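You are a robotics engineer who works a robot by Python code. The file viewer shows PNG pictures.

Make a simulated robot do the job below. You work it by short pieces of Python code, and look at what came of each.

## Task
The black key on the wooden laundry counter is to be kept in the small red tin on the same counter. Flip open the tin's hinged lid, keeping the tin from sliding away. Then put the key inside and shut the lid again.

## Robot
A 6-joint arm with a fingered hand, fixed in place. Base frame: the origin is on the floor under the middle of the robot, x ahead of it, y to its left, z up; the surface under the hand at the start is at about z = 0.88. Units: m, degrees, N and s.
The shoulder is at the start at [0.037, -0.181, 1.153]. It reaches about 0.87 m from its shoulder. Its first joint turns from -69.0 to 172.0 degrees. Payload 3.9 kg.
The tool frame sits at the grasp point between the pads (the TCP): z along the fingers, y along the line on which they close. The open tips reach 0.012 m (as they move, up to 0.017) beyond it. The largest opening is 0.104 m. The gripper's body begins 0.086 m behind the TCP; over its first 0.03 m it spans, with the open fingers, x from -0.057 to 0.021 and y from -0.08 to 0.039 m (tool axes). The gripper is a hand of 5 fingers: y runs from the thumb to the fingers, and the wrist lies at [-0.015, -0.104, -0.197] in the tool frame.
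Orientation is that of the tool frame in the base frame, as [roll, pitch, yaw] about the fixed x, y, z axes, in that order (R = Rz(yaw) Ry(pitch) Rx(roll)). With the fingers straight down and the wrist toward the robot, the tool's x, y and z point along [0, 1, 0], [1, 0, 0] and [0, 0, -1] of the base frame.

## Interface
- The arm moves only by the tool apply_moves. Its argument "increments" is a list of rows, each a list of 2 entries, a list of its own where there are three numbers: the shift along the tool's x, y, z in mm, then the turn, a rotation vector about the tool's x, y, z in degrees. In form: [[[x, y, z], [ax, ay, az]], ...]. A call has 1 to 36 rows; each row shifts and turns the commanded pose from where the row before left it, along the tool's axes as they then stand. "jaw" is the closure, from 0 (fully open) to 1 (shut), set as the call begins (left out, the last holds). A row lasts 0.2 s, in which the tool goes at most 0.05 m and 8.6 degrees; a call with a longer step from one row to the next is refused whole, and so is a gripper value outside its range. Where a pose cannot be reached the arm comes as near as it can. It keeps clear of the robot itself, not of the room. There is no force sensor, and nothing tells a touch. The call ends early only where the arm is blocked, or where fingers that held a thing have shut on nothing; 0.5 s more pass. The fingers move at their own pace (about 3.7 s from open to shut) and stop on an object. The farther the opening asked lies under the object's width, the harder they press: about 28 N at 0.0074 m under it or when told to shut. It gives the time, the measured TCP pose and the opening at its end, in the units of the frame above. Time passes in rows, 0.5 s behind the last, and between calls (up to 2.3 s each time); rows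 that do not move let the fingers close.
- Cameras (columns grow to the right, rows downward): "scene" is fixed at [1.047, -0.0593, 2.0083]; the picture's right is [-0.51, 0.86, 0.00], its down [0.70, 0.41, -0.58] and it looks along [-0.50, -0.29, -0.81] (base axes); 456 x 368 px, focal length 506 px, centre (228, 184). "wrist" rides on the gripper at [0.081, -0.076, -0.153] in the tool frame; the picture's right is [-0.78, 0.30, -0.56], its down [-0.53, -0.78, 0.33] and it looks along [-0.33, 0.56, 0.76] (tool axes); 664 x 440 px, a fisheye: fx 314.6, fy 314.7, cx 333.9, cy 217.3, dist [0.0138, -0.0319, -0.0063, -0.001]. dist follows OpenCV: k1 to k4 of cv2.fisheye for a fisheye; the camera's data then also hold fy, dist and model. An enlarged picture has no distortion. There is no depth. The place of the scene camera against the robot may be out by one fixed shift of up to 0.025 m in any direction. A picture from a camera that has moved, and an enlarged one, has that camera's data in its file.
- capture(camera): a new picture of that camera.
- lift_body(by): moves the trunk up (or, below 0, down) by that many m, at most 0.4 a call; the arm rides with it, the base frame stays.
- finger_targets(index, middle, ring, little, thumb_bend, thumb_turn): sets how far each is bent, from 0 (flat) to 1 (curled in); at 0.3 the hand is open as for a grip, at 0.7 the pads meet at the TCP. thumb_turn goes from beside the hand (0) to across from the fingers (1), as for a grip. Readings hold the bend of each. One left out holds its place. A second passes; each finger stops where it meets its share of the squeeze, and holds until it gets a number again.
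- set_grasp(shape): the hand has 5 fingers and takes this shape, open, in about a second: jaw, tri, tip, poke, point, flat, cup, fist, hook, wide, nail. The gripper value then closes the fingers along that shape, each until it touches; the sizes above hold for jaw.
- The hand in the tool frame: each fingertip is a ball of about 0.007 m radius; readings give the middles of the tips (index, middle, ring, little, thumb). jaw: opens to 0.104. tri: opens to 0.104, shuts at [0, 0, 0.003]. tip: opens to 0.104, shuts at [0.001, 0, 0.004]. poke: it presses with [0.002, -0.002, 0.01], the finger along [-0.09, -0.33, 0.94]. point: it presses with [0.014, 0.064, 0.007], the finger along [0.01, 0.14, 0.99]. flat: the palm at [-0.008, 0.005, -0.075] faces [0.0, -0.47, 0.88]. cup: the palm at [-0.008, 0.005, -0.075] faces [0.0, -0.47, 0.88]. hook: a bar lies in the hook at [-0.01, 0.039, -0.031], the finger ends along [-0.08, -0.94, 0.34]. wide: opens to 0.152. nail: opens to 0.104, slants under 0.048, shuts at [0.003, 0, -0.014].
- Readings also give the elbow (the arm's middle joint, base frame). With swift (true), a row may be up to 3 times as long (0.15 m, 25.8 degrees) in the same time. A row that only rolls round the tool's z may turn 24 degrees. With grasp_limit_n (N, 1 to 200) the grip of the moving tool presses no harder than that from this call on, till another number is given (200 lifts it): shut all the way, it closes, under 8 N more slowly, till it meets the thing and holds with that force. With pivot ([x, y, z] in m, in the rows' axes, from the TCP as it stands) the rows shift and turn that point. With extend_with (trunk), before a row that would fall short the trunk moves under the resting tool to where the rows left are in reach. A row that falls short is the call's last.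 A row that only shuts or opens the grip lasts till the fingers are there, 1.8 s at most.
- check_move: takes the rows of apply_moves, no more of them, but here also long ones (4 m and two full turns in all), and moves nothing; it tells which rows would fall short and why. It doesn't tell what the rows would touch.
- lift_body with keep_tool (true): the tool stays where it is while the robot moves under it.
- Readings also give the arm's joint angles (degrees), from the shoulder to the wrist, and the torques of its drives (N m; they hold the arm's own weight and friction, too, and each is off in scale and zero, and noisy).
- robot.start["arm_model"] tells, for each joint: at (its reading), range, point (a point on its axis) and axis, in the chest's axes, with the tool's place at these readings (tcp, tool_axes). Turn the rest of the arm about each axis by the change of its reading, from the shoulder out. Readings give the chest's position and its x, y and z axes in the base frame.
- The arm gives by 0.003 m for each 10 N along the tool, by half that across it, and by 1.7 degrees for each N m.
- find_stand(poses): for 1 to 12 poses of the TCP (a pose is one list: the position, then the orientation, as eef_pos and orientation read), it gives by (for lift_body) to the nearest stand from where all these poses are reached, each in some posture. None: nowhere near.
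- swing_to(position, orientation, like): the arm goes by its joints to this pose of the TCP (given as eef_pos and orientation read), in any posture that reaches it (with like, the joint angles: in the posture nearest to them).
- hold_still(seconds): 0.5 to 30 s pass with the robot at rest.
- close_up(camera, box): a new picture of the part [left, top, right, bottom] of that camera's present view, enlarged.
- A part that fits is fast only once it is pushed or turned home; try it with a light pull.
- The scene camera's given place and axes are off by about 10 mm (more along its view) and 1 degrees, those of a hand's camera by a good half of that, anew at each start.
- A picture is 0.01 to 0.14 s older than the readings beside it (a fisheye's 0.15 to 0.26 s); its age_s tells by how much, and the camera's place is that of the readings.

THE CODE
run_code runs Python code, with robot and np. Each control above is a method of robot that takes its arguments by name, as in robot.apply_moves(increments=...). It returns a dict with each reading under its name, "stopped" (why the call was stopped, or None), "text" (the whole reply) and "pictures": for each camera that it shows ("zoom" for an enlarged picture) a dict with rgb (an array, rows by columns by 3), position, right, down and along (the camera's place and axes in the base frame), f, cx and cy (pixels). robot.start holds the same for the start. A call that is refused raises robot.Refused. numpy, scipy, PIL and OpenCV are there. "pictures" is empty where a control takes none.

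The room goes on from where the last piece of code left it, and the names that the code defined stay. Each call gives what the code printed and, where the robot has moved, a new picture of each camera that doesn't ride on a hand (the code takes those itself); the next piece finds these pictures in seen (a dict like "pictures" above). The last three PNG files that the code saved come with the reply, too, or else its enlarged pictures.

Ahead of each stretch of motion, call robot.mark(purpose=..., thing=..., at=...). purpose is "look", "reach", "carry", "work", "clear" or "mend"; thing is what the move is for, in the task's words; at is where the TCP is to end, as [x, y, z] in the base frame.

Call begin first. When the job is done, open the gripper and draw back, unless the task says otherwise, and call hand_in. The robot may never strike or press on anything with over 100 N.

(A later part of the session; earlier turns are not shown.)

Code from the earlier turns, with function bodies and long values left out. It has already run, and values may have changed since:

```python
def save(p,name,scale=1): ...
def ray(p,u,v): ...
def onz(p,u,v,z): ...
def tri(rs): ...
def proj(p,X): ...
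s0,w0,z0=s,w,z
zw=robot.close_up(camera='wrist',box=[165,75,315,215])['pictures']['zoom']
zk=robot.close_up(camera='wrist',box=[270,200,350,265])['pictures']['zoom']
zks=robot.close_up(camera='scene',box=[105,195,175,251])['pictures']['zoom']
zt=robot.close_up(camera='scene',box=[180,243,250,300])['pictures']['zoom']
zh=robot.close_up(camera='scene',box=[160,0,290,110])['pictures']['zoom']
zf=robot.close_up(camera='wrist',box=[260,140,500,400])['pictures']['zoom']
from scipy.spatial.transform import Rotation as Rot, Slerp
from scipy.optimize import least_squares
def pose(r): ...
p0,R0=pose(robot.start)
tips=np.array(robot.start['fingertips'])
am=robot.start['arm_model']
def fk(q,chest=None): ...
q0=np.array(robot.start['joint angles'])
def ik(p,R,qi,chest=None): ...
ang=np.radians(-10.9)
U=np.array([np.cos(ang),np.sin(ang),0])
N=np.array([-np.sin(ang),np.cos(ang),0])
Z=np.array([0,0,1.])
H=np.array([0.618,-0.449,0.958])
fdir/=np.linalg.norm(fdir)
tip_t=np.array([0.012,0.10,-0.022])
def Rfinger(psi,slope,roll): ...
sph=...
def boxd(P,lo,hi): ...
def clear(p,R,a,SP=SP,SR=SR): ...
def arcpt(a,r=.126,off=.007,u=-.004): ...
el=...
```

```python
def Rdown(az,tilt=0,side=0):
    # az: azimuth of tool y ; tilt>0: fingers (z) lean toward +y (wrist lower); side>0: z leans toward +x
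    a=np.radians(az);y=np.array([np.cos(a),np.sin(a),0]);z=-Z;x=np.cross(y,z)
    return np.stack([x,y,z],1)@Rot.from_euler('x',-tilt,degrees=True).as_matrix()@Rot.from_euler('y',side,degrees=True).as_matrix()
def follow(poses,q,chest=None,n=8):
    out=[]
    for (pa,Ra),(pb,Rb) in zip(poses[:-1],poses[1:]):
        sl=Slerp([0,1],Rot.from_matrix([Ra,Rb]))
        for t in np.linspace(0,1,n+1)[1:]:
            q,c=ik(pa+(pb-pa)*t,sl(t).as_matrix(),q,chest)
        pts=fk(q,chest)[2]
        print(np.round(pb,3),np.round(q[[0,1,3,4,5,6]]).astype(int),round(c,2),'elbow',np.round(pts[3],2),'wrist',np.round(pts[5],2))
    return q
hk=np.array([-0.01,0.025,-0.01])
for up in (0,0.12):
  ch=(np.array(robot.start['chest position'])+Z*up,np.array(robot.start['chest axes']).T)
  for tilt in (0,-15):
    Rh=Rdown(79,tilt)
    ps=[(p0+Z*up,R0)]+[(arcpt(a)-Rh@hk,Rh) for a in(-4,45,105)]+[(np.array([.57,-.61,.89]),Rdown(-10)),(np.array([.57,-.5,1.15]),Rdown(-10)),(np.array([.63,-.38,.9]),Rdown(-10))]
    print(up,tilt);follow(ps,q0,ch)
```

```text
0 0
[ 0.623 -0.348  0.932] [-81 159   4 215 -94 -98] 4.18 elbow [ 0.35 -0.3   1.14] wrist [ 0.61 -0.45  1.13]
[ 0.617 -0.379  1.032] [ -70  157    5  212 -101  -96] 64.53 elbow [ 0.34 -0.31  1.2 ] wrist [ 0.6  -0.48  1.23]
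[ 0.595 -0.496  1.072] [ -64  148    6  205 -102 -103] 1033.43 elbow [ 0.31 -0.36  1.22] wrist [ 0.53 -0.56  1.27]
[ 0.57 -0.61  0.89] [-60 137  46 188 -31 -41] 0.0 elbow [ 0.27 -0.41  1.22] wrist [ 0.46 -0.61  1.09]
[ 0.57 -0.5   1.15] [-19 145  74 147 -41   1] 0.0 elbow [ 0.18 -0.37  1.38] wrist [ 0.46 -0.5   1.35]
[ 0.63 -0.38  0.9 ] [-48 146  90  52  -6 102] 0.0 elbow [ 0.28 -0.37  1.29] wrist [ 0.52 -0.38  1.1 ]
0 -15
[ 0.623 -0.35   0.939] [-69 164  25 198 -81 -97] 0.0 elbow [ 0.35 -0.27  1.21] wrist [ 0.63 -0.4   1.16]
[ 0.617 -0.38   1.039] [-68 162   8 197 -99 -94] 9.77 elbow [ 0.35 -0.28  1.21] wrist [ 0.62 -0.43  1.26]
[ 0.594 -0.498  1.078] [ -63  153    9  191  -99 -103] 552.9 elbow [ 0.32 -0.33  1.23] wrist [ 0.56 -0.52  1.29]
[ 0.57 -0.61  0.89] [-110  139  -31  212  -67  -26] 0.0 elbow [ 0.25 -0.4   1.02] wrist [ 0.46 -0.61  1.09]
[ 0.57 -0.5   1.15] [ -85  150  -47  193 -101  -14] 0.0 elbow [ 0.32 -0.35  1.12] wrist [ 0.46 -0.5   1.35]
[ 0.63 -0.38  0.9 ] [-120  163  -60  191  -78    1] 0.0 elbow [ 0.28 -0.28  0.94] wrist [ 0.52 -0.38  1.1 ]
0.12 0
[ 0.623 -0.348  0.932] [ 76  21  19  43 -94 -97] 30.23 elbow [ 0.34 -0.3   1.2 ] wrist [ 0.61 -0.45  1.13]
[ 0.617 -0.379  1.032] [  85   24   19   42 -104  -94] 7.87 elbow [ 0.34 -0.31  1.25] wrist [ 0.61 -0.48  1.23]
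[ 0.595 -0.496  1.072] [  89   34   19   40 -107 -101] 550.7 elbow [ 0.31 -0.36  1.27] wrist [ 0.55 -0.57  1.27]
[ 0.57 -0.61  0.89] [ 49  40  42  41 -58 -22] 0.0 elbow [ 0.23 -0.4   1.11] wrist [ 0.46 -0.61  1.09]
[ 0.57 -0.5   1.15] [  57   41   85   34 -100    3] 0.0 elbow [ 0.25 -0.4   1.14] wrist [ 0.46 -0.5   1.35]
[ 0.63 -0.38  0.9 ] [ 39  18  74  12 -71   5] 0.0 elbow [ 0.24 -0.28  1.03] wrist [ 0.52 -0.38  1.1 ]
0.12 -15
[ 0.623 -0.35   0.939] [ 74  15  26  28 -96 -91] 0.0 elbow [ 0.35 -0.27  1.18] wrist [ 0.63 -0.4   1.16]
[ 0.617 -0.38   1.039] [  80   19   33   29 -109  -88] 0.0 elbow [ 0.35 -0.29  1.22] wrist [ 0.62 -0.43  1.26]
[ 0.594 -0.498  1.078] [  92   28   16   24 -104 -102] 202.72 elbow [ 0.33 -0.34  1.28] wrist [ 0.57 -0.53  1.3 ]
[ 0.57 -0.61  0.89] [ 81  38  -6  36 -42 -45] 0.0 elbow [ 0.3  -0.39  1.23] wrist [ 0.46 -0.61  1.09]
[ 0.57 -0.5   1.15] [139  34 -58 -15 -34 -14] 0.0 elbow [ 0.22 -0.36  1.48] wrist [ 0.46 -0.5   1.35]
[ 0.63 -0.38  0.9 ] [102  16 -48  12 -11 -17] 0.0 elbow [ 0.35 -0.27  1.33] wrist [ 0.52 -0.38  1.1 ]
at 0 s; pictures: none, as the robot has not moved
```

```python
def rows_from(poses):
    rows=[]
    for (pa,Ra),(pb,Rb) in zip(poses[:-1],poses[1:]):
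        rows.append([[round(float(v),3) for v in Ra.T@(pb-pa)*1000],[round(float(v),3) for v in np.degrees(Rot.from_matrix(Ra.T@Rb).as_rotvec())]])
    return rows
from scipy.interpolate import CubicSpline, PchipInterpolator
def path(way,step=0.03,rot=6.5,ease=True,n=None):
    P=np.array([p for p,_ in way]);Rs=Rot.from_matrix([R for _,R in way])
    d=[max(np.linalg.norm(P[i+1]-P[i])/step,np.degrees((Rs[i].inv()*Rs[i+1]).magnitude())/rot,1e-3) for i in range(len(way)-1)]
    t=np.r_[0,np.cumsum(d)]
    cs=PchipInterpolator(t,P) if len(way)>2 else (lambda x:P[0]+(P[1]-P[0])*x/t[-1])
    sl=Slerp(t,Rs)
    n=n or int(np.ceil(t[-1]))+(2 if ease else 0)
    wgt=np.ones(n)
    if ease and n>=5: wgt[[0,-1]]=.35;wgt[[1,-2]]=.7
    ts=np.clip(np.r_[0,np.cumsum(wgt)]/wgt.sum()*t[-1],0,t[-1])
    return [(np.array(cs(x)),sl(x).as_matrix()) for x in ts]
for psi,sl_,ro in[(65,22,70),(70,22,80)]:
    Ro=Rfinger(psi,sl_,ro)
    pre=arcpt(0)+N*.04-U*.03+Z*.02-Ro@tip_t
    ps=[(p0,R0),(pre,Ro)]+[(arcpt(a)-Ro@tip_t,Ro) for a in(-4,20,40,60,80,105)]
    print(robot.check_move(increments=rows_from(ps))['text'])
    follow([ps[1]]+ps[1:],np.array([29,-2,0,114,-11,-84,80.]),n=2)
    print([np.round(clear(p,R,max(a,0)),3) for (p,R),a in zip(ps[2:],(-4,20,40,60,80,105))])
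print(robot.find_stand(poses=[list(p)+list(Rot.from_matrix(R).as_euler('xyz',degrees=True)) for p,R in ps[1:]+[(np.array([.57,-.61,.89]),Rdown(-10)),(np.array([.63,-.38,.9]),Rdown(-10))]])['text'])
```

```text
would fall short: row 1, 2, 3, 4, 5, 6, 7 (row 1: the arm can't take that pose from this posture; short by 0.454 m and 88.0 degrees; another posture of the arm reaches the last pose; with extend_with the robot looks for a place from which the rows are in reach)
fingertips at the last pose, as now bent (base frame): [[0.607, -0.424, 1.075], [0.6, -0.425, 1.06], [0.588, -0.428, 1.047], [0.565, -0.436, 1.044], [0.554, -0.321, 1.094]]
[ 0.584 -0.182  0.971] [ 26 -16 119 -22 -79  81] 0.0 elbow [ 0.18 -0.09  0.87] wrist [ 0.38 -0.18  1.07]
[ 0.606 -0.227  0.942] [ 25  -3 114 -12 -74  88] 0.0 elbow [ 0.17 -0.16  0.85] wrist [ 0.41 -0.23  1.04]
[ 0.605 -0.232  0.994] [ 32  -2 117 -11 -84  87] 0.0 elbow [ 0.21 -0.17  0.87] wrist [ 0.41 -0.23  1.1 ]
[ 0.601 -0.251  1.033] [ 36   3 119  -7 -91  89] 0.0 elbow [ 0.23 -0.2   0.88] wrist [ 0.4  -0.25  1.14]
[ 0.595 -0.282  1.063] [ 39  12 121   2 -95  93] 0.0 elbow [ 0.24 -0.25  0.9 ] wrist [ 0.4  -0.28  1.17]
[ 0.587 -0.322  1.081] [ 39  25 122  13 -95  99] 0.0 elbow [ 0.23 -0.32  0.92] wrist [ 0.39 -0.32  1.18]
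[ 0.577 -0.376  1.081] [ 32  45 121  28 -84 110] 0.0 elbow [ 0.17 -0.41  0.95] wrist [ 0.38 -0.38  1.18]
[array([0.027, 0.027, 0.021]), array([0.032, 0.03 , 0.073]), array([0.038, 0.031, 0.112]), array([0.062, 0.031, 0.142]), array([0.08 , 0.031, 0.16 ]), array([0.08 , 0.028, 0.16 ])]
would fall short: row 1, 2, 3, 4, 5, 6, 7 (row 1: the arm can't take that pose from this posture; short by 0.446 m and 94.0 degrees; another posture of the arm reaches the last pose; with extend_with the robot looks for a place from which the rows are in reach)
fingertips at the last pose, as now bent (base frame): [[0.607, -0.423, 1.082], [0.6, -0.422, 1.066], [0.59, -0.423, 1.052], [0.568, -0.431, 1.045], [0.549, -0.325, 1.109]]
[ 0.581 -0.183  0.981] [ 24 -12 123 -13 -76  88] 0.0 elbow [ 0.17 -0.11  0.85] wrist [ 0.37 -0.2   1.06]
[ 0.603 -0.229  0.952] [ 22   1 117  -4 -70  96] 0.0 elbow [ 0.16 -0.19  0.84] wrist [ 0.4  -0.25  1.04]
[ 0.602 -0.233  1.004] [ 29   2 120  -2 -79  96] 0.0 elbow [ 0.19 -0.19  0.86] wrist [ 0.4  -0.25  1.09]
[ 0.598 -0.252  1.044] [ 33   8 122   3 -86  98] 0.0 elbow [ 0.21 -0.23  0.87] wrist [ 0.39 -0.27  1.13]
[ 0.592 -0.284  1.074] [ 35  19 124  11 -89 104] 0.0 elbow [ 0.22 -0.29  0.89] wrist [ 0.39 -0.3   1.16]
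[ 0.585 -0.323  1.091] [ 34  33 124  23 -85 112] 0.0 elbow [ 0.19 -0.36  0.92] wrist [ 0.38 -0.34  1.17]
[ 0.574 -0.377  1.091] [ 24  57 123  35 -68 124] 0.0 elbow [ 0.12 -0.46  0.99] wrist [ 0.37 -0.4   1.17]
[array([0.023, 0.02 , 0.023]), array([0.033, 0.028, 0.075]), array([0.041, 0.029, 0.114]), array([0.064, 0.029, 0.144]), array([0.081, 0.028, 0.161]), array([0.082, 0.027, 0.162])]
by: -0.1
at 0 s; pictures: scene
```

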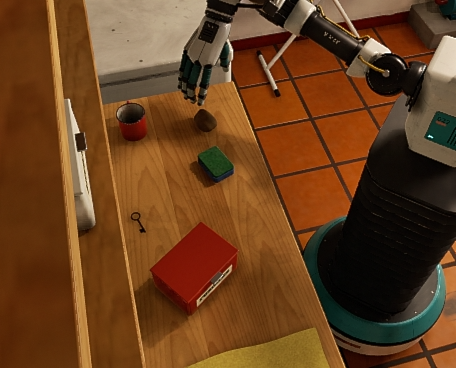

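```python
def eul(R): return [float(v) for v in Rot.from_matrix(R).as_euler('xyz',degrees=True)]
def stand(ps): return robot.find_stand(poses=[[float(v) for v in p]+eul(R) for p,R in ps])['text']
for psi,sl_,ro in[(65,22,70),(70,22,80),(75,22,80)]:
    Ro=Rfinger(psi,sl_,ro)
    ps=[(arcpt(0)+N*.04-U*.03+Z*.02-Ro@tip_t,Ro),(arcpt(0)+N*.025-U*.03+Z*.01-Ro@tip_t,Ro)]+[(arcpt(a)-Ro@tip_t,Ro) for a in(-4,20,40,60,80,105)]
    print([stand([x]) for x in ps])
print([stand([x]) for x in [(np.array([.57,-.61,.89]),Rdown(-10)),(np.array([.57,-.61,.89]),Rdown(-27)),(np.array([.55,-.58,1.0]),Rdown(-10)),(np.array([.57,-.5,1.15]),Rdown(-10)),(np.array([.63,-.38,.9]),Rdown(-10)),(np.array([.63,-.38,1.1]),Rdown(-10))]])
```

```text
['by: None', 'by: -0.1', 'by: 0.0', 'by: 0.0', 'by: 0.0', 'by: 0.0', 'by: 0.0', 'by: 0.0']
['by: -0.1', 'by: 0.0', 'by: 0.0', 'by: 0.0', 'by: 0.0', 'by: 0.0', 'by: 0.0', 'by: 0.0']
['by: 0.0', 'by: 0.0', 'by: 0.0', 'by: 0.0', 'by: 0.0', 'by: 0.0', 'by: 0.0', 'by: 0.0']
['by: -0.1', 'by: -0.2', 'by: 0.0', 'by: 0.1', 'by: -0.1', 'by: 0.0']
at 0 s; pictures: scene
```

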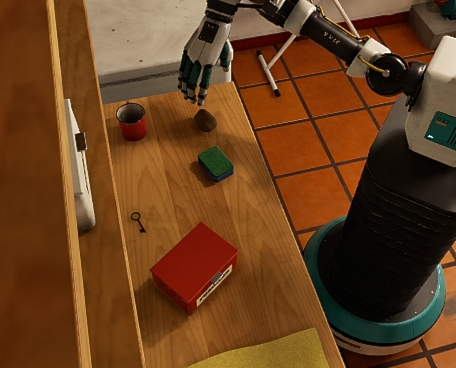

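```python
def chest_at(up): return (np.array(robot.start['chest position'])+Z*up,np.array(robot.start['chest axes']).T)
qd=np.array([45,35,0,70,30,-70,0.])
def show(p,R,up=0):
    q,c=ik(p,R,qd,chest_at(up));pts=fk(q,chest_at(up))[2]
    print(np.round(p,3),np.round(q[[0,1,3,4,5,6]]).astype(int),round(c,2),'elbow',np.round(pts[3],2),'wrist',np.round(pts[5],2),stand([(p,R)]))
for az,t in[(-27,0),(-10,0),(10,0),(30,0),(63,0),(-27,10),(-10,10)]:
    print(az,t,end=' ');show(np.array([.57,-.61,.89]),Rdown(az,t))
for az,t in[(-27,0),(-10,0),(10,0),(30,0),(-10,10),(-10,20)]:
    print(az,t,end=' ');show(np.array([.62,-.38,.9]),Rdown(az,t))
for az,t in[(-10,0),(-10,20)]:
    print(az,t,end=' ');show(np.array([.57,-.5,1.15]),Rdown(az,t))
    print(az,t,end=' ');show(np.array([.45,-.5,1.02]),Rdown(az,t))
```

```text
-27 0 [ 0.57 -0.61  0.89] [ 48  43  63  28 -75   8] 0.0 elbow [ 0.22 -0.41  1.  ] wrist [ 0.47 -0.58  1.09] by: -0.2
-10 0 [ 0.57 -0.61  0.89] [ 52  46  58  41 -75 -13] 0.0 elbow [ 0.22 -0.42  1.01] wrist [ 0.46 -0.61  1.09] by: -0.1
10 0 [ 0.57 -0.61  0.89] [ 65  45  39  47 -78 -44] 0.0 elbow [ 0.26 -0.41  1.06] wrist [ 0.47 -0.64  1.09] by: -0.1
30 0 [ 0.57 -0.61  0.89] [ 79  44  20  46 -81 -71] 149.96 elbow [ 0.27 -0.41  1.11] wrist [ 0.47 -0.66  1.09] by: None
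63 0 [ 0.57 -0.61  0.89] [ 80  43  20  46 -93 -98] 1581.16 elbow [ 0.28 -0.41  1.12] wrist [ 0.48 -0.65  1.1 ] by: None
-27 10 [ 0.57 -0.61  0.89] [ 36  48  75  30 -64  16] 0.0 elbow [ 0.17 -0.43  0.97] wrist [ 0.44 -0.56  1.07] by: -0.2
-10 10 [ 0.57 -0.61  0.89] [ 38  52  71  50 -62  -6] 0.0 elbow [ 0.17 -0.44  0.99] wrist [ 0.43 -0.6   1.07] by: -0.2
-27 0 [ 0.62 -0.38  0.9 ] [ 47  16  85   0 -91  20] 0.0 elbow [ 0.27 -0.27  0.93] wrist [ 0.52 -0.35  1.1 ] by: 0.0
-10 0 [ 0.62 -0.38  0.9 ] [ 46  21  86  15 -90   7] 0.0 elbow [ 0.26 -0.3   0.94] wrist [ 0.51 -0.38  1.1 ] by: 0.0
10 0 [ 0.62 -0.38  0.9 ] [ 47  26  84  32 -90 -11] 0.0 elbow [ 0.26 -0.32  0.95] wrist [ 0.52 -0.41  1.1 ] by: -0.1
30 0 [ 0.62 -0.38  0.9 ] [ 52  28  76  45 -92 -31] 0.0 elbow [ 0.27 -0.34  0.97] wrist [ 0.54 -0.45  1.1 ] by: -0.2
-10 10 [ 0.62 -0.38  0.9 ] [ 38  23  95  15 -80  10] 0.0 elbow [ 0.23 -0.31  0.91] wrist [ 0.48 -0.37  1.08] by: 0.0
-10 20 [ 0.62 -0.38  0.9 ] [ 31  24 100  13 -68  13] 0.0 elbow [ 0.19 -0.32  0.89] wrist [ 0.45 -0.37  1.05] by: 0.0
-10 0 [ 0.57 -0.5   1.15] [  80   34   72   23 -111   -5] 0.0 elbow [ 0.31 -0.37  1.11] wrist [ 0.46 -0.5   1.35] by: 0.1
-10 0 [ 0.45 -0.5   1.02] [ 19  86 110  74 -76  30] 229.6 elbow [ 0.07 -0.51  1.14] wrist [ 0.37 -0.49  1.23] by: -0.2
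-10 20 [ 0.57 -0.5   1.15] [ 59  49  97  41 -91  11] 0.0 elbow [ 0.23 -0.43  1.05] wrist [ 0.4  -0.49  1.3 ] by: 0.0
-10 20 [ 0.45 -0.5   1.02] [ 16  82 115  55 -71  39] 2380.11 elbow [ 0.08 -0.51  1.11] wrist [ 0.37 -0.46  1.21] by: None
at 0 s; pictures: scene
```

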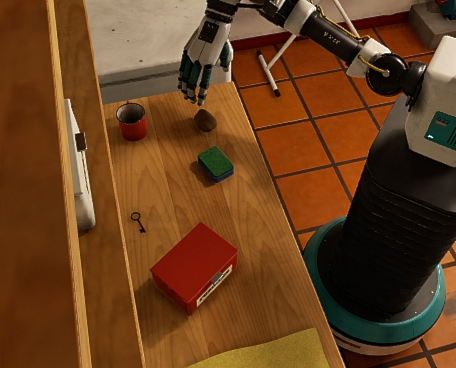

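```python
Ro=Rfinger(72,22,80)
pre=(arcpt(0)+N*.02-U*.04+Z*.01-Ro@tip_t,Ro)
qpre,c=ik(*pre,np.array([29,-2,0,114,-11,-84,80.]));print(qpre,c,stand([pre]))
off=p0-fk(q0)[0]
js=[q0+(qpre-q0)*t for t in np.linspace(0,1,13)]
ps=[(p0,R0)]+[(fk(q)[0]+off,fk(q)[1]) for q in js[1:-1]]+[pre]
for q,(p,R) in zip(js,ps): print(np.round(q),p,np.round(eul(R)),np.round(clear(p,R,0),3),p+R@tip_t)
rest=[(arcpt(a)-Ro@tip_t,Ro) for a in(-4,40,80,105)]+[(np.array([.53,-.5,1.1]),Rdown(-10,20)),(np.array([.57,-.61,.95]),Rdown(-10)),(np.array([.57,-.61,.89]),Rdown(-10))]
print(robot.check_move(increments=rows_from(ps+rest))['text'])
print(robot.check_move(increments=rows_from([(p0,R0),(np.array([.57,-.61,1.0]),Rdown(-10)),(np.array([.57,-.61,.89]),Rdown(-10)),(np.array([.57,-.61,.89]),Rdown(-27)),(np.array([.57,-.5,1.12]),Rdown(-10)),(np.array([.62,-.38,1.05]),Rdown(-10)),(np.array([.62,-.38,.9]),Rdown(-10))]))['text'])
```

```text
[ 19.9035  -4.9886   0.     126.6766  -5.8142 -76.6906  90.0566] 2.1092294915184021e-19 by: 0.0
[ 49. 103.   0. 107. 104. -92.  16.] [ 0.3541 -0.4966  1.2317] [180.  -0.  90.] [0.336 0.331 0.344] [ 0.4541 -0.4848  1.2537]
[ 46.  94.   0. 108.  95. -91.  22.] [ 0.3987 -0.4892  1.1938] [179.  -3.  87.] [0.285 0.279 0.305] [ 0.4986 -0.4835  1.2183]
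[ 44.  85.   0. 110.  86. -90.  29.] [ 0.4398 -0.4741  1.1561] [177.  -6.  84.] [0.235 0.229 0.265] [ 0.5391 -0.4753  1.1838]
[ 42.  76.   0. 112.  77. -88.  35.] [ 0.4765 -0.4522  1.1199] [176. -11.  81.] [0.185 0.179 0.228] [ 0.5745 -0.461   1.1509]
[ 39.  67.   0. 113.  67. -87.  41.] [ 0.5081 -0.4249  1.0865] [174. -16.  78.] [0.138 0.132 0.193] [ 0.6039 -0.4423  1.1204]
[ 37.  58.   0. 115.  58. -86.  47.] [ 0.5342 -0.3937  1.0568] [173. -22.  75.] [0.093 0.087 0.162] [ 0.6269 -0.4208  1.0926]
[ 34.  49.   0. 117.  49. -84.  53.] [ 0.5544 -0.3603  1.0317] [173. -28.  71.] [0.06  0.054 0.137] [ 0.6432 -0.3981  1.0679]
[ 32.  40.   0. 118.  40. -83.  59.] [ 0.5689 -0.3267  1.0113] [173. -36.  66.] [0.033 0.027 0.113] [ 0.6526 -0.3758  1.046 ]
[ 30.  31.   0. 120.  31. -82.  65.] [ 0.5778 -0.2946  0.9958] [175. -43.  59.] [0.011 0.005 0.091] [ 0.6553 -0.3553  1.0265]
[ 27.  22.   0. 122.  22. -81.  72.] [ 0.5815 -0.2656  0.9846] [179. -51.  50.] [-0.001 -0.007  0.073] [ 0.6513 -0.3375  1.0086]
[ 25.  13.   0. 123.  12. -79.  78.] [ 0.5802 -0.241   0.977 ] [-172.  -57.   37.] [0.009 0.01  0.06 ] [ 0.641  -0.3229  0.9917]
[ 22.   4.   0. 125.   3. -78.  84.] [ 0.5743 -0.2216  0.9719] [-159.  -62.   18.] [0.035 0.035 0.049] [ 0.6245 -0.3116  0.9751]
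[ 20.  -5.   0. 127.  -6. -77.  90.] [ 0.5643 -0.202   0.971 ] [-140.  -64.   -6.] [0.061 0.058 0.041] [ 0.6024 -0.2973  0.961 ]
every row is in reach
fingertips at the last pose, as now bent (base frame): [[0.629, -0.613, 0.89], [0.627, -0.63, 0.889], [0.624, -0.647, 0.893], [0.619, -0.661, 0.912], [0.513, -0.599, 0.891]]
every row is in reach
fingertips at the last pose, as now bent (base frame): [[0.678, -0.383, 0.899], [0.676, -0.4, 0.898], [0.673, -0.416, 0.902], [0.669, -0.431, 0.921], [0.562, -0.369, 0.9]]
at 0 s; pictures: scene
```

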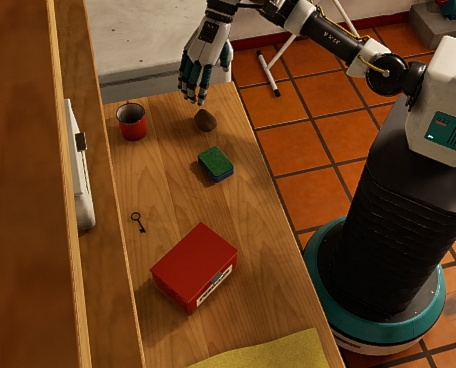

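```python
qmid=np.array([35,38,0,119,36,-88,60.])
wg=np.array([.4,.75,1,1,1,1,1,1,.75,.4]);ts=np.cumsum(wg)/wg.sum()
ps=[(p0,R0)]+[(fk(q0+(qmid-q0)*t)[0]+off,fk(q0+(qmid-q0)*t)[1]) for t in ts]
print(ps[-1][0],eul(ps[-1][1]),clear(*ps[-1],0))
rows=rows_from(ps)
chk=robot.check_move(increments=rows_from(ps+[pre]+rest))['text'];print(chk)
def rep(r):
    global last
    last=r
    print({k:r.get(k) for k in('stopped','time_s','eef_pos','orientation','grip_width','bend','fingertips','joint angles','joint torques','elbow','chest position')})
if chk.startswith('every') and min(clear(*ps[-1],0))>0.04:
    robot.mark(purpose='reach',thing="the tin's hinged lid",at=[float(v) for v in arcpt(-4)-Ro@tip_t])
    rep(robot.apply_moves(increments=rows))
    rep(robot.finger_targets(index=0.0))
    r1=last
    w1=robot.capture(camera='wrist')['pictures']['wrist'];save(w1,'w1.png',1.5)
```

```text
[ 0.5688 -0.3312  1.0284] [172.23588454827714, -34.461736241843674, 62.978256262928724] (np.float64(0.051315065686752856), np.float64(0.045322083895902913), np.float64(0.13125035946545804))
would fall short: row 17, 18 (row 17: joint 4 at its end (1 is at the shoulder); short by 0.017 m and 2.0 degrees; another posture of the arm reaches the last pose; with extend_with the robot looks for a place from which the rows are in reach)
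fingertips at the last pose, as now bent (base frame): [[0.629, -0.613, 0.889], [0.627, -0.63, 0.889], [0.624, -0.647, 0.893], [0.619, -0.661, 0.912], [0.512, -0.599, 0.891]]
at 0 s; pictures: scene
```

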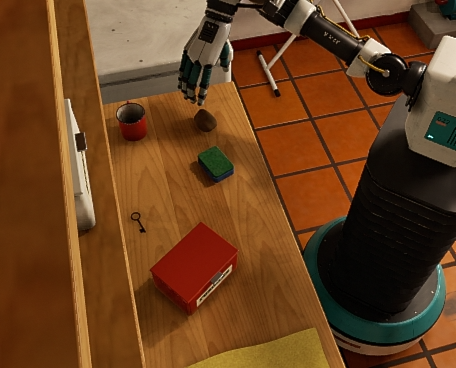

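```python
robot.mark(purpose='reach',thing="the tin's hinged lid",at=[float(v) for v in arcpt(-4)-Ro@tip_t])
rep(robot.apply_moves(increments=rows))
if last['stopped'] is None:
    rep(robot.finger_targets(index=0.0))
r1=last
w1=robot.capture(camera='wrist')['pictures']['wrist'];save(w1,'w1.png',1.5)
```

```text
{'stopped': None, 'time_s': 3.4, 'eef_pos': [0.57, -0.3299, 1.0276], 'orientation': [172.3, -34.2, 63.0], 'grip_width': 0.1039, 'bend': [0.3, 0.3, 0.3, 0.3, 0.3, 0.97], 'fingertips': [[0.0059, 0.0575, 0.0028], [-0.0105, 0.0588, 0.004], [-0.0285, 0.0594, 0.0007], [-0.043, 0.0568, -0.0191], [0.0003, -0.0596, 0.0014]], 'joint angles': [-17.6, 118.3, 0.0, 117.5, 27.7, -22.0, 135.6], 'joint torques': [11.31, 10.38, 0.0, -1.67, -0.66, -0.18, 0.0], 'elbow': [0.1267, -0.4734, 1.2836], 'chest position': [-0.0024, -0.0031, 1.1566]}
{'stopped': None, 'time_s': 4.7, 'eef_pos': [0.5699, -0.3296, 1.0277], 'orientation': [172.3, -34.2, 63.0], 'grip_width': 0.1187, 'bend': [0.18, 0.3, 0.3, 0.3, 0.28, 0.97], 'fingertips': [[0.0083, 0.0741, -0.0056], [-0.0105, 0.0588, 0.004], [-0.0285, 0.0594, 0.0007], [-0.043, 0.0568, -0.0191], [0.0003, -0.0596, 0.0014]], 'joint angles': [-17.6, 118.4, 0.0, 117.5, 27.7, -22.1, 135.6], 'joint torques': [10.92, 9.9, -0.03, -2.19, -0.65, -0.16, -0.07], 'elbow': [0.1267, -0.4734, 1.2836], 'chest position': [-0.0024, -0.0032, 1.1566]}
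at 5 s; pictures: scene, w1.png
```

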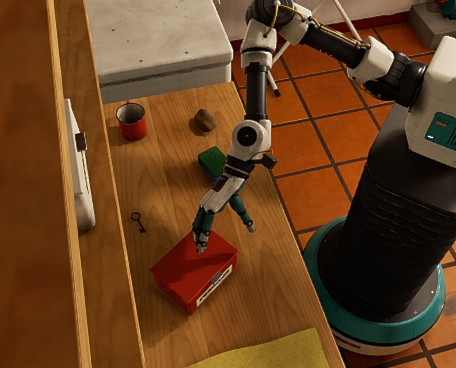

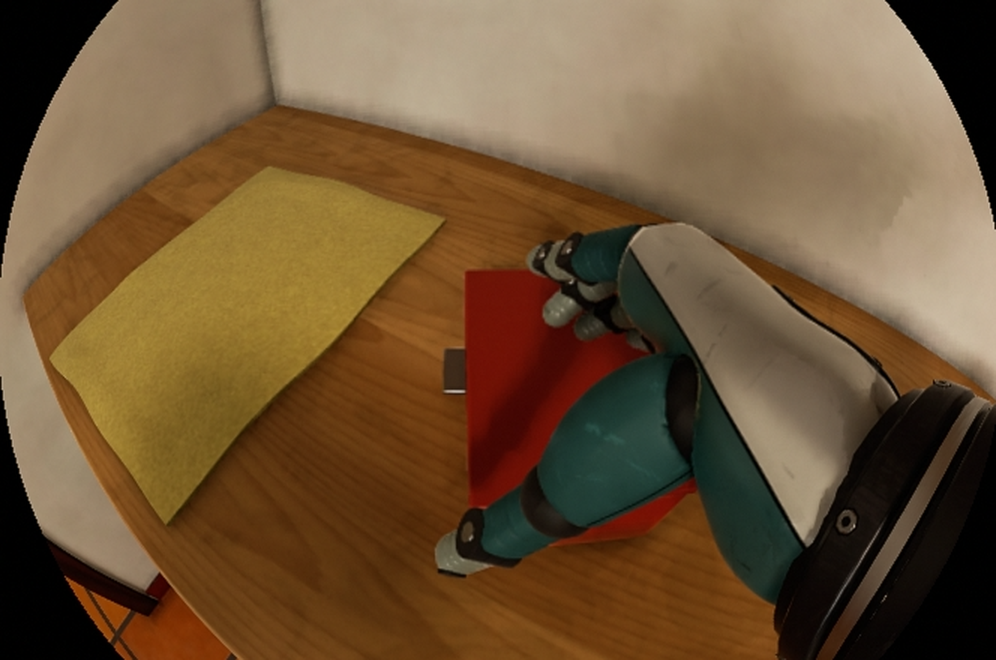

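```python
p1,R1=pose(r1);q1=np.array(r1['joint angles'])
print(fk(q1)[0]-p1)
for psi,sl_,ro in[(72,22,80),(80,25,85),(85,25,90)]:
    Rx=Rfinger(psi,sl_,ro);print(psi,sl_,ro)
    q=follow([(p1,R1)]+[(arcpt(a)-Rx@tip_t,Rx) for a in(-4,40,80,105)],q1)
q=follow([(arcpt(105)-Rx@tip_t,Rx),(np.array([.53,-.5,1.1]),Rdown(-10,20)),(np.array([.57,-.61,.95]),Rdown(-10)),(np.array([.57,-.61,.89]),Rdown(-27)),(np.array([.57,-.5,1.12]),Rdown(-10)),(np.array([.62,-.38,1.05]),Rdown(-10)),(np.array([.62,-.38,.9]),Rdown(-10))],q)
print('swing')
for t in np.linspace(0,1,11):
    q=q1+(qpre-q1)*t;p,R,pts=fk(q);print(np.round(q),p,np.round(eul(R)),np.round(clear(p,R,0),3),p+R@tip_t,np.round(pts[3],2))
z1=robot.close_up(camera='wrist',box=[270,135,400,275])['pictures']['zoom'];save(z1,'z1.png',2)
r=robot.capture(camera='wrist');print(r['text'])
```

```text
[-0.0005  0.0036  0.0036]
72 22 80
[ 0.6   -0.23   0.952] [-47 145 115 -17 -49 252] 0.0 elbow [ 0.27 -0.37  1.29] wrist [ 0.39 -0.26  1.04]
[ 0.595 -0.254  1.044] [-29 134 120  -8 -39 233] 0.0 elbow [ 0.19 -0.42  1.32] wrist [ 0.39 -0.28  1.13]
[ 0.581 -0.325  1.091] [-14 112 122  13 -32 194] 0.0 elbow [ 0.11 -0.49  1.26] wrist [ 0.38 -0.35  1.17]
[ 0.571 -0.378  1.091] [ -2  94 121  32 -37 159] 0.0 elbow [ 0.07 -0.51  1.17] wrist [ 0.36 -0.4   1.17]
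80 25 85
[ 0.59  -0.236  0.962] [-44 137 111 -31 -39 259] 0.0 elbow [ 0.24 -0.41  1.29] wrist [ 0.39 -0.29  1.04]
[ 0.586 -0.26   1.053] [-26 125 117 -15 -26 233] 0.0 elbow [ 0.16 -0.45  1.3 ] wrist [ 0.38 -0.31  1.13]
[ 0.572 -0.331  1.1  ] [ -7 103 122  30 -26 172] 0.0 elbow [ 0.08 -0.5   1.22] wrist [ 0.37 -0.38  1.18]
[ 0.562 -0.384  1.101] [ 12  82 119  55 -43 133] 35.11 elbow [ 0.07 -0.51  1.11] wrist [ 0.37 -0.44  1.19]
85 25 90
[ 0.585 -0.24   0.967] [-43 134 108 -43 -36 269] 0.0 elbow [ 0.23 -0.42  1.28] wrist [ 0.39 -0.31  1.04]
[ 0.581 -0.264  1.058] [-24 121 114 -28 -20 244] 0.0 elbow [ 0.15 -0.47  1.28] wrist [ 0.38 -0.33  1.13]
[ 0.567 -0.335  1.105] [ -1  95 122  41 -26 158] 0.0 elbow [ 0.07 -0.51  1.18] wrist [ 0.37 -0.4   1.18]
[ 0.557 -0.388  1.106] [ 12  85 116  65 -38 127] 152.81 elbow [ 0.07 -0.51  1.12] wrist [ 0.38 -0.46  1.19]
[ 0.53 -0.5   1.1 ] [ 23  84 110  60 -60  35] 1.21 elbow [ 0.08 -0.51  1.13] wrist [ 0.37 -0.49  1.25]
[ 0.57 -0.61  0.95] [-50 136  51 175 -33 -32] 0.0 elbow [ 0.25 -0.41  1.26] wrist [ 0.46 -0.61  1.15]
[ 0.57 -0.61  0.89] [-53 135  67 137 -14  19] 0.0 elbow [ 0.25 -0.41  1.25] wrist [ 0.47 -0.58  1.09]
[ 0.57 -0.5   1.12] [-20 143  79 142 -37   5] 0.0 elbow [ 0.18 -0.38  1.38] wrist [ 0.46 -0.5   1.32]
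[ 0.62 -0.38  1.05] [-30 158  90 139 -19  25] 0.0 elbow [ 0.24 -0.31  1.38] wrist [ 0.51 -0.38  1.25]
[ 0.62 -0.38  0.9 ] [-46 144  93  48  -8 105] 0.0 elbow [ 0.27 -0.37  1.29] wrist [ 0.51 -0.38  1.1 ]
swing
[-18. 118.   0. 118.  28. -22. 136.] [ 0.5694 -0.326   1.0313] [172. -34.  63.] [0.055 0.049 0.135] [ 0.6506 -0.3783  1.0675] [ 0.13 -0.47  1.29]
[-14. 106.   0. 118.  24. -28. 131.] [ 0.5636 -0.356   1.0307] [168. -38.  61.] [0.05  0.044 0.13 ] [ 0.6374 -0.4155  1.071 ] [ 0.1  -0.5   1.23]
[-10.  94.   0. 119.  21. -33. 126.] [ 0.5574 -0.3772  1.024 ] [165. -43.  59.] [0.04  0.034 0.119] [ 0.6236 -0.444   1.0663] [ 0.07 -0.51  1.17]
[ -6.  81.   0. 120.  18. -38. 122.] [ 0.5524 -0.3891  1.0129] [164. -47.  56.] [0.027 0.022 0.104] [ 0.6109 -0.4627  1.055 ] [ 0.06 -0.51  1.1 ]
[ -3.  69.   0. 121.  14. -44. 117.] [ 0.5493 -0.391   0.9991] [164. -52.  52.] [0.016 0.013 0.087] [ 0.6006 -0.4711  1.0389] [ 0.05 -0.49  1.03]
[  1.  57.   0. 122.  11. -49. 113.] [ 0.5487 -0.3827  0.9847] [166. -56.  46.] [0.003 0.001 0.069] [ 0.5936 -0.4686  1.0199] [ 0.05 -0.46  0.97]
[  5.  44.   0. 123.   8. -55. 108.] [ 0.5504 -0.3644  0.9716] [171. -60.  39.] [-0.002 -0.004  0.053] [ 0.5903 -0.455   1.0004] [ 0.06 -0.41  0.92]
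[  9.  32.   0. 124.   4. -60. 104.] [ 0.5541 -0.3364  0.9619] [-180.  -63.   29.] [-0.001 -0.006  0.041] [ 0.5904 -0.4306  0.9826] [ 0.08 -0.36  0.87]
[ 12.  20.   0. 125.   1. -66.  99.] [ 0.5586 -0.2992  0.9575] [-168.  -65.   17.] [-0.004 -0.004  0.035] [ 0.5934 -0.3956  0.9688] [ 0.1  -0.29  0.85]
[ 16.   7.   0. 126.  -2. -71.  95.] [ 0.5626 -0.254   0.9601] [-154.  -65.    5.] [0.01  0.01  0.034] [ 0.598  -0.3508  0.9609] [ 0.13 -0.22  0.84]
[ 20.  -5.   0. 127.  -6. -77.  90.] [ 0.5643 -0.202   0.971 ] [-140.  -64.   -6.] [0.061 0.058 0.041] [ 0.6024 -0.2973  0.961 ] [ 0.15 -0.15  0.84]
taken
at 5 s; pictures: z1.png
```

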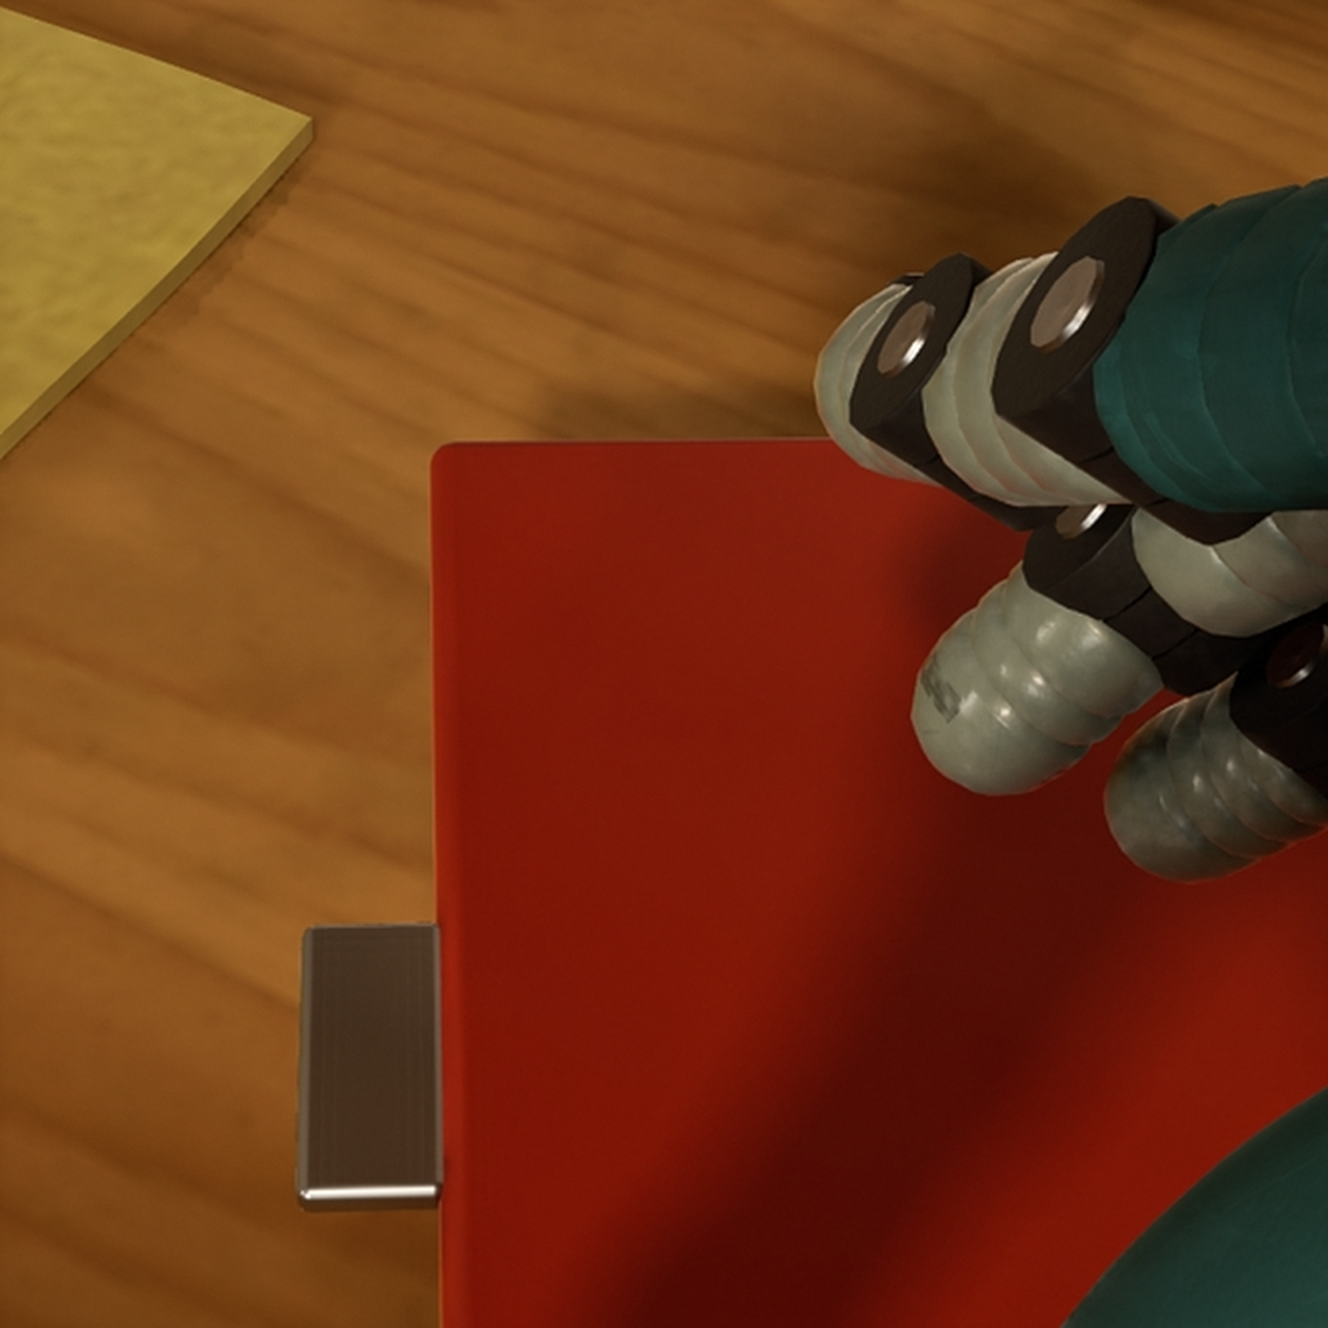

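```python
obs=[] # (pic, toolpose or None, u, v, name, sigma_px)
def add(pic,tp,sc,d,sig=1.5):
    for k,(u,v) in d.items(): obs.append((pic,tp,u/sc,v/sc,k,sig))
add(zw,(p0,R0),2,{'tabN':(471,413),'tabF':(573,351),'FR':(815,273),'FL':(275,617),'BL':(752,1040),'BR':(1184,634),'cloth':(1021,181)},1)
add(zk,(p0,R0),2,{'ring':(759,840),'ktip':(503,462),'bit':(628,514)},1.5)
add(z1,(p1,R1),2,{'tabN':(299,1192),'tabF':(302,925),'FR':(430,442),'cloth':(313,118)},1.5)
add(z0,None,2,{'BL':(495,73),'FL':(738,260),'FR':(411,592),'BR':(165,384),'tabN':(636,417),'tabF':(577,475)},1)
add(zks,None,2,{'ring':(399,281),'ktip':(526,486),'bit':(445,458)},1.5)
fixed=[(z1,(p1,R1),998/2,710/2,np.array([-0.0105,0.0588,0.004])),(z1,(p1,R1),1187/2,800/2,np.array([-0.0285,0.0594,0.0007])),(zf,(p0,R0),196/1.5,788/1.5,np.array([0.0003,-0.0596,0.0014]))]
fixed_s=[(zh,367/2.5,860/2.5,p0+R0@tips[0]),(zh,578/2.5,578/2.5,p0+R0@tips[4])]
cal=np.zeros(12)
def corr(pic,tp,c=None):
    c=cal if c is None else c
    q={k:v for k,v in pic.items()}
    if tp is None: dR=Rot.from_rotvec(c[9:12]).as_matrix();dp=c[6:9]
    else: dR=Rot.from_rotvec(tp[1]@c[3:6]).as_matrix();dp=tp[1]@c[0:3]
    q['position']=pic['position']+dp
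    for k in('right','down','along'): q[k]=dR@pic[k]
    return q
def bundle():
    global cal,PT
    names=sorted({o[4] for o in obs})
    X0=[tri([ray(corr(o[0],o[1]),o[2],o[3]) for o in obs if o[4]==n])[0] for n in names]
    def f(x):
        c=x[:12];X=dict(zip(names,x[12:].reshape(-1,3)))
        r=[c[0:3]/.004,c[3:6]/.007,c[6:9]/.015,c[9:12]/.012]
        for pic,tp,u,v,k,sg in obs: r.append((proj(corr(pic,tp,c),X[k])[0]-[u,v])/sg)
        for pic,tp,u,v,t in fixed: r.append((proj(corr(pic,tp,c),tp[0]+tp[1]@t)[0]-[u,v])/(pic['f']*.004))
        for pic,u,v,t in fixed_s: r.append((proj(corr(pic,None,c),t)[0]-[u,v])/2)
        return np.concatenate(r)
    s=least_squares(f,np.r_[cal,np.ravel(X0)],x_scale=.001)
    cal=s.x[:12];PT=dict(zip(names,s.x[12:].reshape(-1,3)))
    sd=np.sqrt(np.diag(np.linalg.inv(s.jac.T@s.jac)))
    print('cost',s.cost,len(s.fun)-len(s.x),'cal',cal)
    for i,n in enumerate(names): print(n,PT[n],sd[12+3*i:15+3*i])
bundle()
tip_t=np.array([.011,.094,-.025])
sph2=[(t,.008) for t in tips[1:]]+[((x,.046,-.04),.01) for x in(-.011,-.029)]+[((-.045,.035,-.055),.01),((-.047,.012,-.078),.012),((0,-.045,-.04),.012),((.008,.022,-.07),.013),((-.015,-.045,-.12),.035),((-.015,-.104,-.197),.05),((.081,-.076,-.153),.03),((-.04,-.02,-.09),.018)]
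SP2=np.array([a for a,b in sph2]);SR2=np.array([b for a,b in sph2])
for dz in(.06,.08,.1):
  for du in(-.04,-.02):
    tgt=(arcpt(0)+N*.02+U*du+Z*dz-Ro@tip_t,Ro)
    qt,c=ik(*tgt,qpre)
    print(dz,du,np.round(qt),np.min([clear(fk(q1+(qt-q1)*t)[0]-Z*.0036,fk(q1+(qt-q1)*t)[1],0,SP2,SR2) for t in np.linspace(0,1,21)],0),stand([tgt]))
```

```text
cost 11.1473209811127 26 cal [-0.0025 -0.0003  0.006  -0.0084  0.0109  0.0023  0.0045  0.0086  0.0092
 -0.0021 -0.0044 -0.0088]
BL [ 0.5349 -0.429   0.9612] [0.0015 0.0012 0.0028]
BR [ 0.7042 -0.4625  0.9627] [0.0023 0.0015 0.0028]
FL [ 0.5584 -0.3113  0.9602] [0.0017 0.0008 0.0031]
FR [ 0.7264 -0.3444  0.9627] [0.0026 0.0009 0.0029]
bit [ 0.5965 -0.5848  0.8786] [0.002  0.0024 0.0035]
cloth [ 0.8996 -0.358   0.8853] [0.0054 0.0013 0.0048]
ktip [ 0.5934 -0.5675  0.8779] [0.002  0.0022 0.0035]
ring [ 0.5672 -0.6172  0.8781] [0.0019 0.0026 0.0036]
tabF [ 0.6605 -0.3177  0.9613] [0.0022 0.0007 0.0031]
tabN [ 0.6303 -0.3117  0.9601] [0.0019 0.0006 0.0032]
0.06 -0.04 [ 28.  -4.   0. 128.  -5. -86.  90.] [-0.008  -0.008   0.0714] by: 0.0
0.06 -0.02 [ 30.  -2.   0. 124.  -4. -84.  91.] [-0.008  -0.008   0.0703] by: 0.0
0.08 -0.04 [ 31.  -4.   0. 128.  -6. -89.  90.] [0.0087 0.0027 0.0887] by: 0.0
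0.08 -0.02 [ 33.  -3.   0. 124.  -4. -87.  91.] [0.0073 0.0013 0.0873] by: 0.0
0.1 -0.04 [ 34.  -4.   0. 129.  -6. -93.  90.] [0.0252 0.0192 0.1052] by: 0.0
0.1 -0.02 [ 36.  -3.   0. 124.  -5. -91.  91.] [0.0236 0.0176 0.1036] by: 0.0
at 5 s; pictures: scene
```

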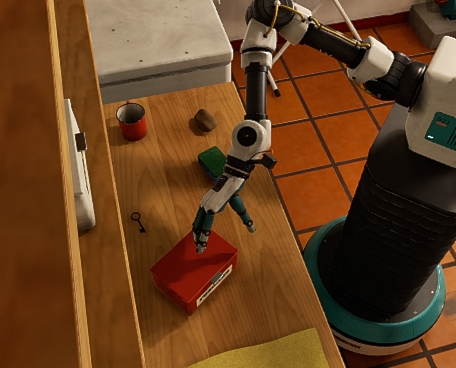

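```python
ang=np.radians(-11.2)
U=np.array([np.cos(ang),np.sin(ang),0]);N=np.array([-np.sin(ang),np.cos(ang),0])
H=(PT['BL']+PT['BR'])/2;H[2]=0.957
print(H,[(k,np.round((PT[k]-H)@np.stack([U,N,Z],1),4)) for k in('FL','FR','tabN','tabF')])
Rm=Rfinger(74,23,66)
tgt=(arcpt(0)+N*.005-U*.025+Z*.11-Rm@tip_t,Rm)
qt,c=ik(*tgt,qpre)
cl=np.min([clear(fk(q1+(qt-q1)*t)[0]-Z*.0036,fk(q1+(qt-q1)*t)[1],0,SP2,SR2) for t in np.linspace(0,1,21)],0)
print(qt,cl,stand([tgt]),[np.round(fk(q1+(qt-q1)*t)[2][3],2) for t in np.linspace(0,1,8)])
if cl.min()>.025:
    rep(robot.swing_to(position=[float(v) for v in tgt[0]],orientation=eul(Rm),like=[float(v) for v in qt]))
    r2=last;p2,R2=pose(r2)
    w2=robot.capture(camera='wrist')['pictures']['wrist'];save(w2,'w2.png',1.5)
```

```text
[ 0.6195 -0.4457  0.957 ] [('FL', array([-0.0861,  0.12  ,  0.0032])), ('FR', array([0.0852, 0.1202, 0.0057])), ('tabN', array([-0.0155,  0.1336,  0.0031])), ('tabF', array([0.0153, 0.1336, 0.0043]))]
[  39.4156    3.9755    0.      125.1906    1.992  -101.4327   81.5339] [0.0358 0.0298 0.1148] by: 0.0 [array([ 0.13, -0.47,  1.29]), array([ 0.08, -0.5 ,  1.21]), array([ 0.06, -0.51,  1.12]), array([ 0.07, -0.49,  1.04]), array([ 0.1 , -0.44,  0.96]), array([ 0.14, -0.38,  0.91]), array([ 0.2 , -0.3 ,  0.89]), array([ 0.24, -0.2 ,  0.89])]
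{'stopped': None, 'time_s': 11.6, 'eef_pos': [0.5739, -0.2244, 1.0558], 'orientation': [-159.8, -55.6, 18.1], 'grip_width': 0.1434, 'bend': [0.0, 0.3, 0.3, 0.3, 0.34, 0.97], 'fingertips': [[0.012, 0.0959, -0.0245], [-0.0105, 0.0588, 0.004], [-0.0285, 0.0594, 0.0007], [-0.043, 0.0568, -0.0191], [0.0008, -0.0603, 0.0016]], 'joint angles': [-22.1, 139.7, 0.0, 126.7, 7.9, -34.5, -147.2], 'joint torques': [11.83, 6.47, 0.21, -2.92, -0.42, -0.88, -0.11], 'elbow': [0.1837, -0.3944, 1.3626], 'chest position': [-0.0006, -0.004, 1.156]}
at 12 s; pictures: scene, w2.png
```

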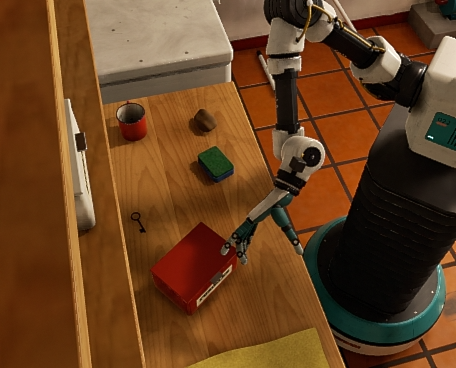

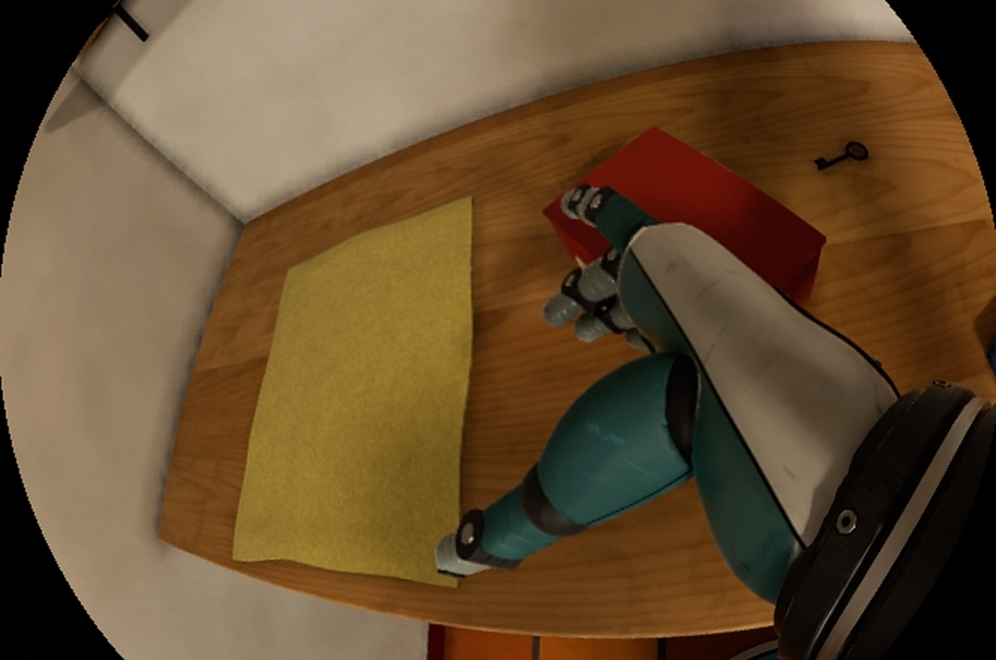

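```python
q2=np.array(r2['joint angles'])
zs2=robot.close_up(camera='scene',box=[135,210,255,325])['pictures']['zoom'];save(zs2,'zs2.png',2)
z2=robot.close_up(camera='wrist',box=[305,70,470,200])['pictures']['zoom'];save(z2,'z2.png',2)
z2k=robot.close_up(camera='wrist',box=[515,85,595,175])['pictures']['zoom'];save(z2k,'z2k.png',2)
for k in PT: print(k,proj(corr(z2,(p2,R2)),PT[k])[0]*2,proj(corr(z2k,(p2,R2)),PT[k])[0]*2)
print(np.min([clear(fk(q1+(q2-q1)*t)[0]-Z*.0036,fk(q1+(q2-q1)*t)[1],0,np.r_[SP2,[tip_t]],np.r_[SR2,.007]) for t in np.linspace(0,1,41)],0))
```

```text
BL [2037.5926  869.4596] [ 385.6556 1080.044 ]
BR [994.764  317.9148] [-680.1412  516.3516]
FL [1174.8931 1521.998 ] [-496.0447 1746.9545]
FR [404.3098 788.5618] [-1283.6      997.3645]
bit [2088.6433  374.7519] [437.8307 574.4404]
cloth [ 78.1303 705.8553] [-1616.9636   912.8363]
ktip [2043.3754  455.6761] [391.5658 657.147 ]
ring [2424.1491  279.3706] [780.7259 476.9584]
tabF [ 582.6546 1088.4144] [-1101.3272  1303.8212]
tabN [ 713.267  1222.9113] [-967.8381 1441.2804]
[0.0149 0.0091 0.0923]
at 12 s; pictures: zs2.png, z2.png, z2k.png
```

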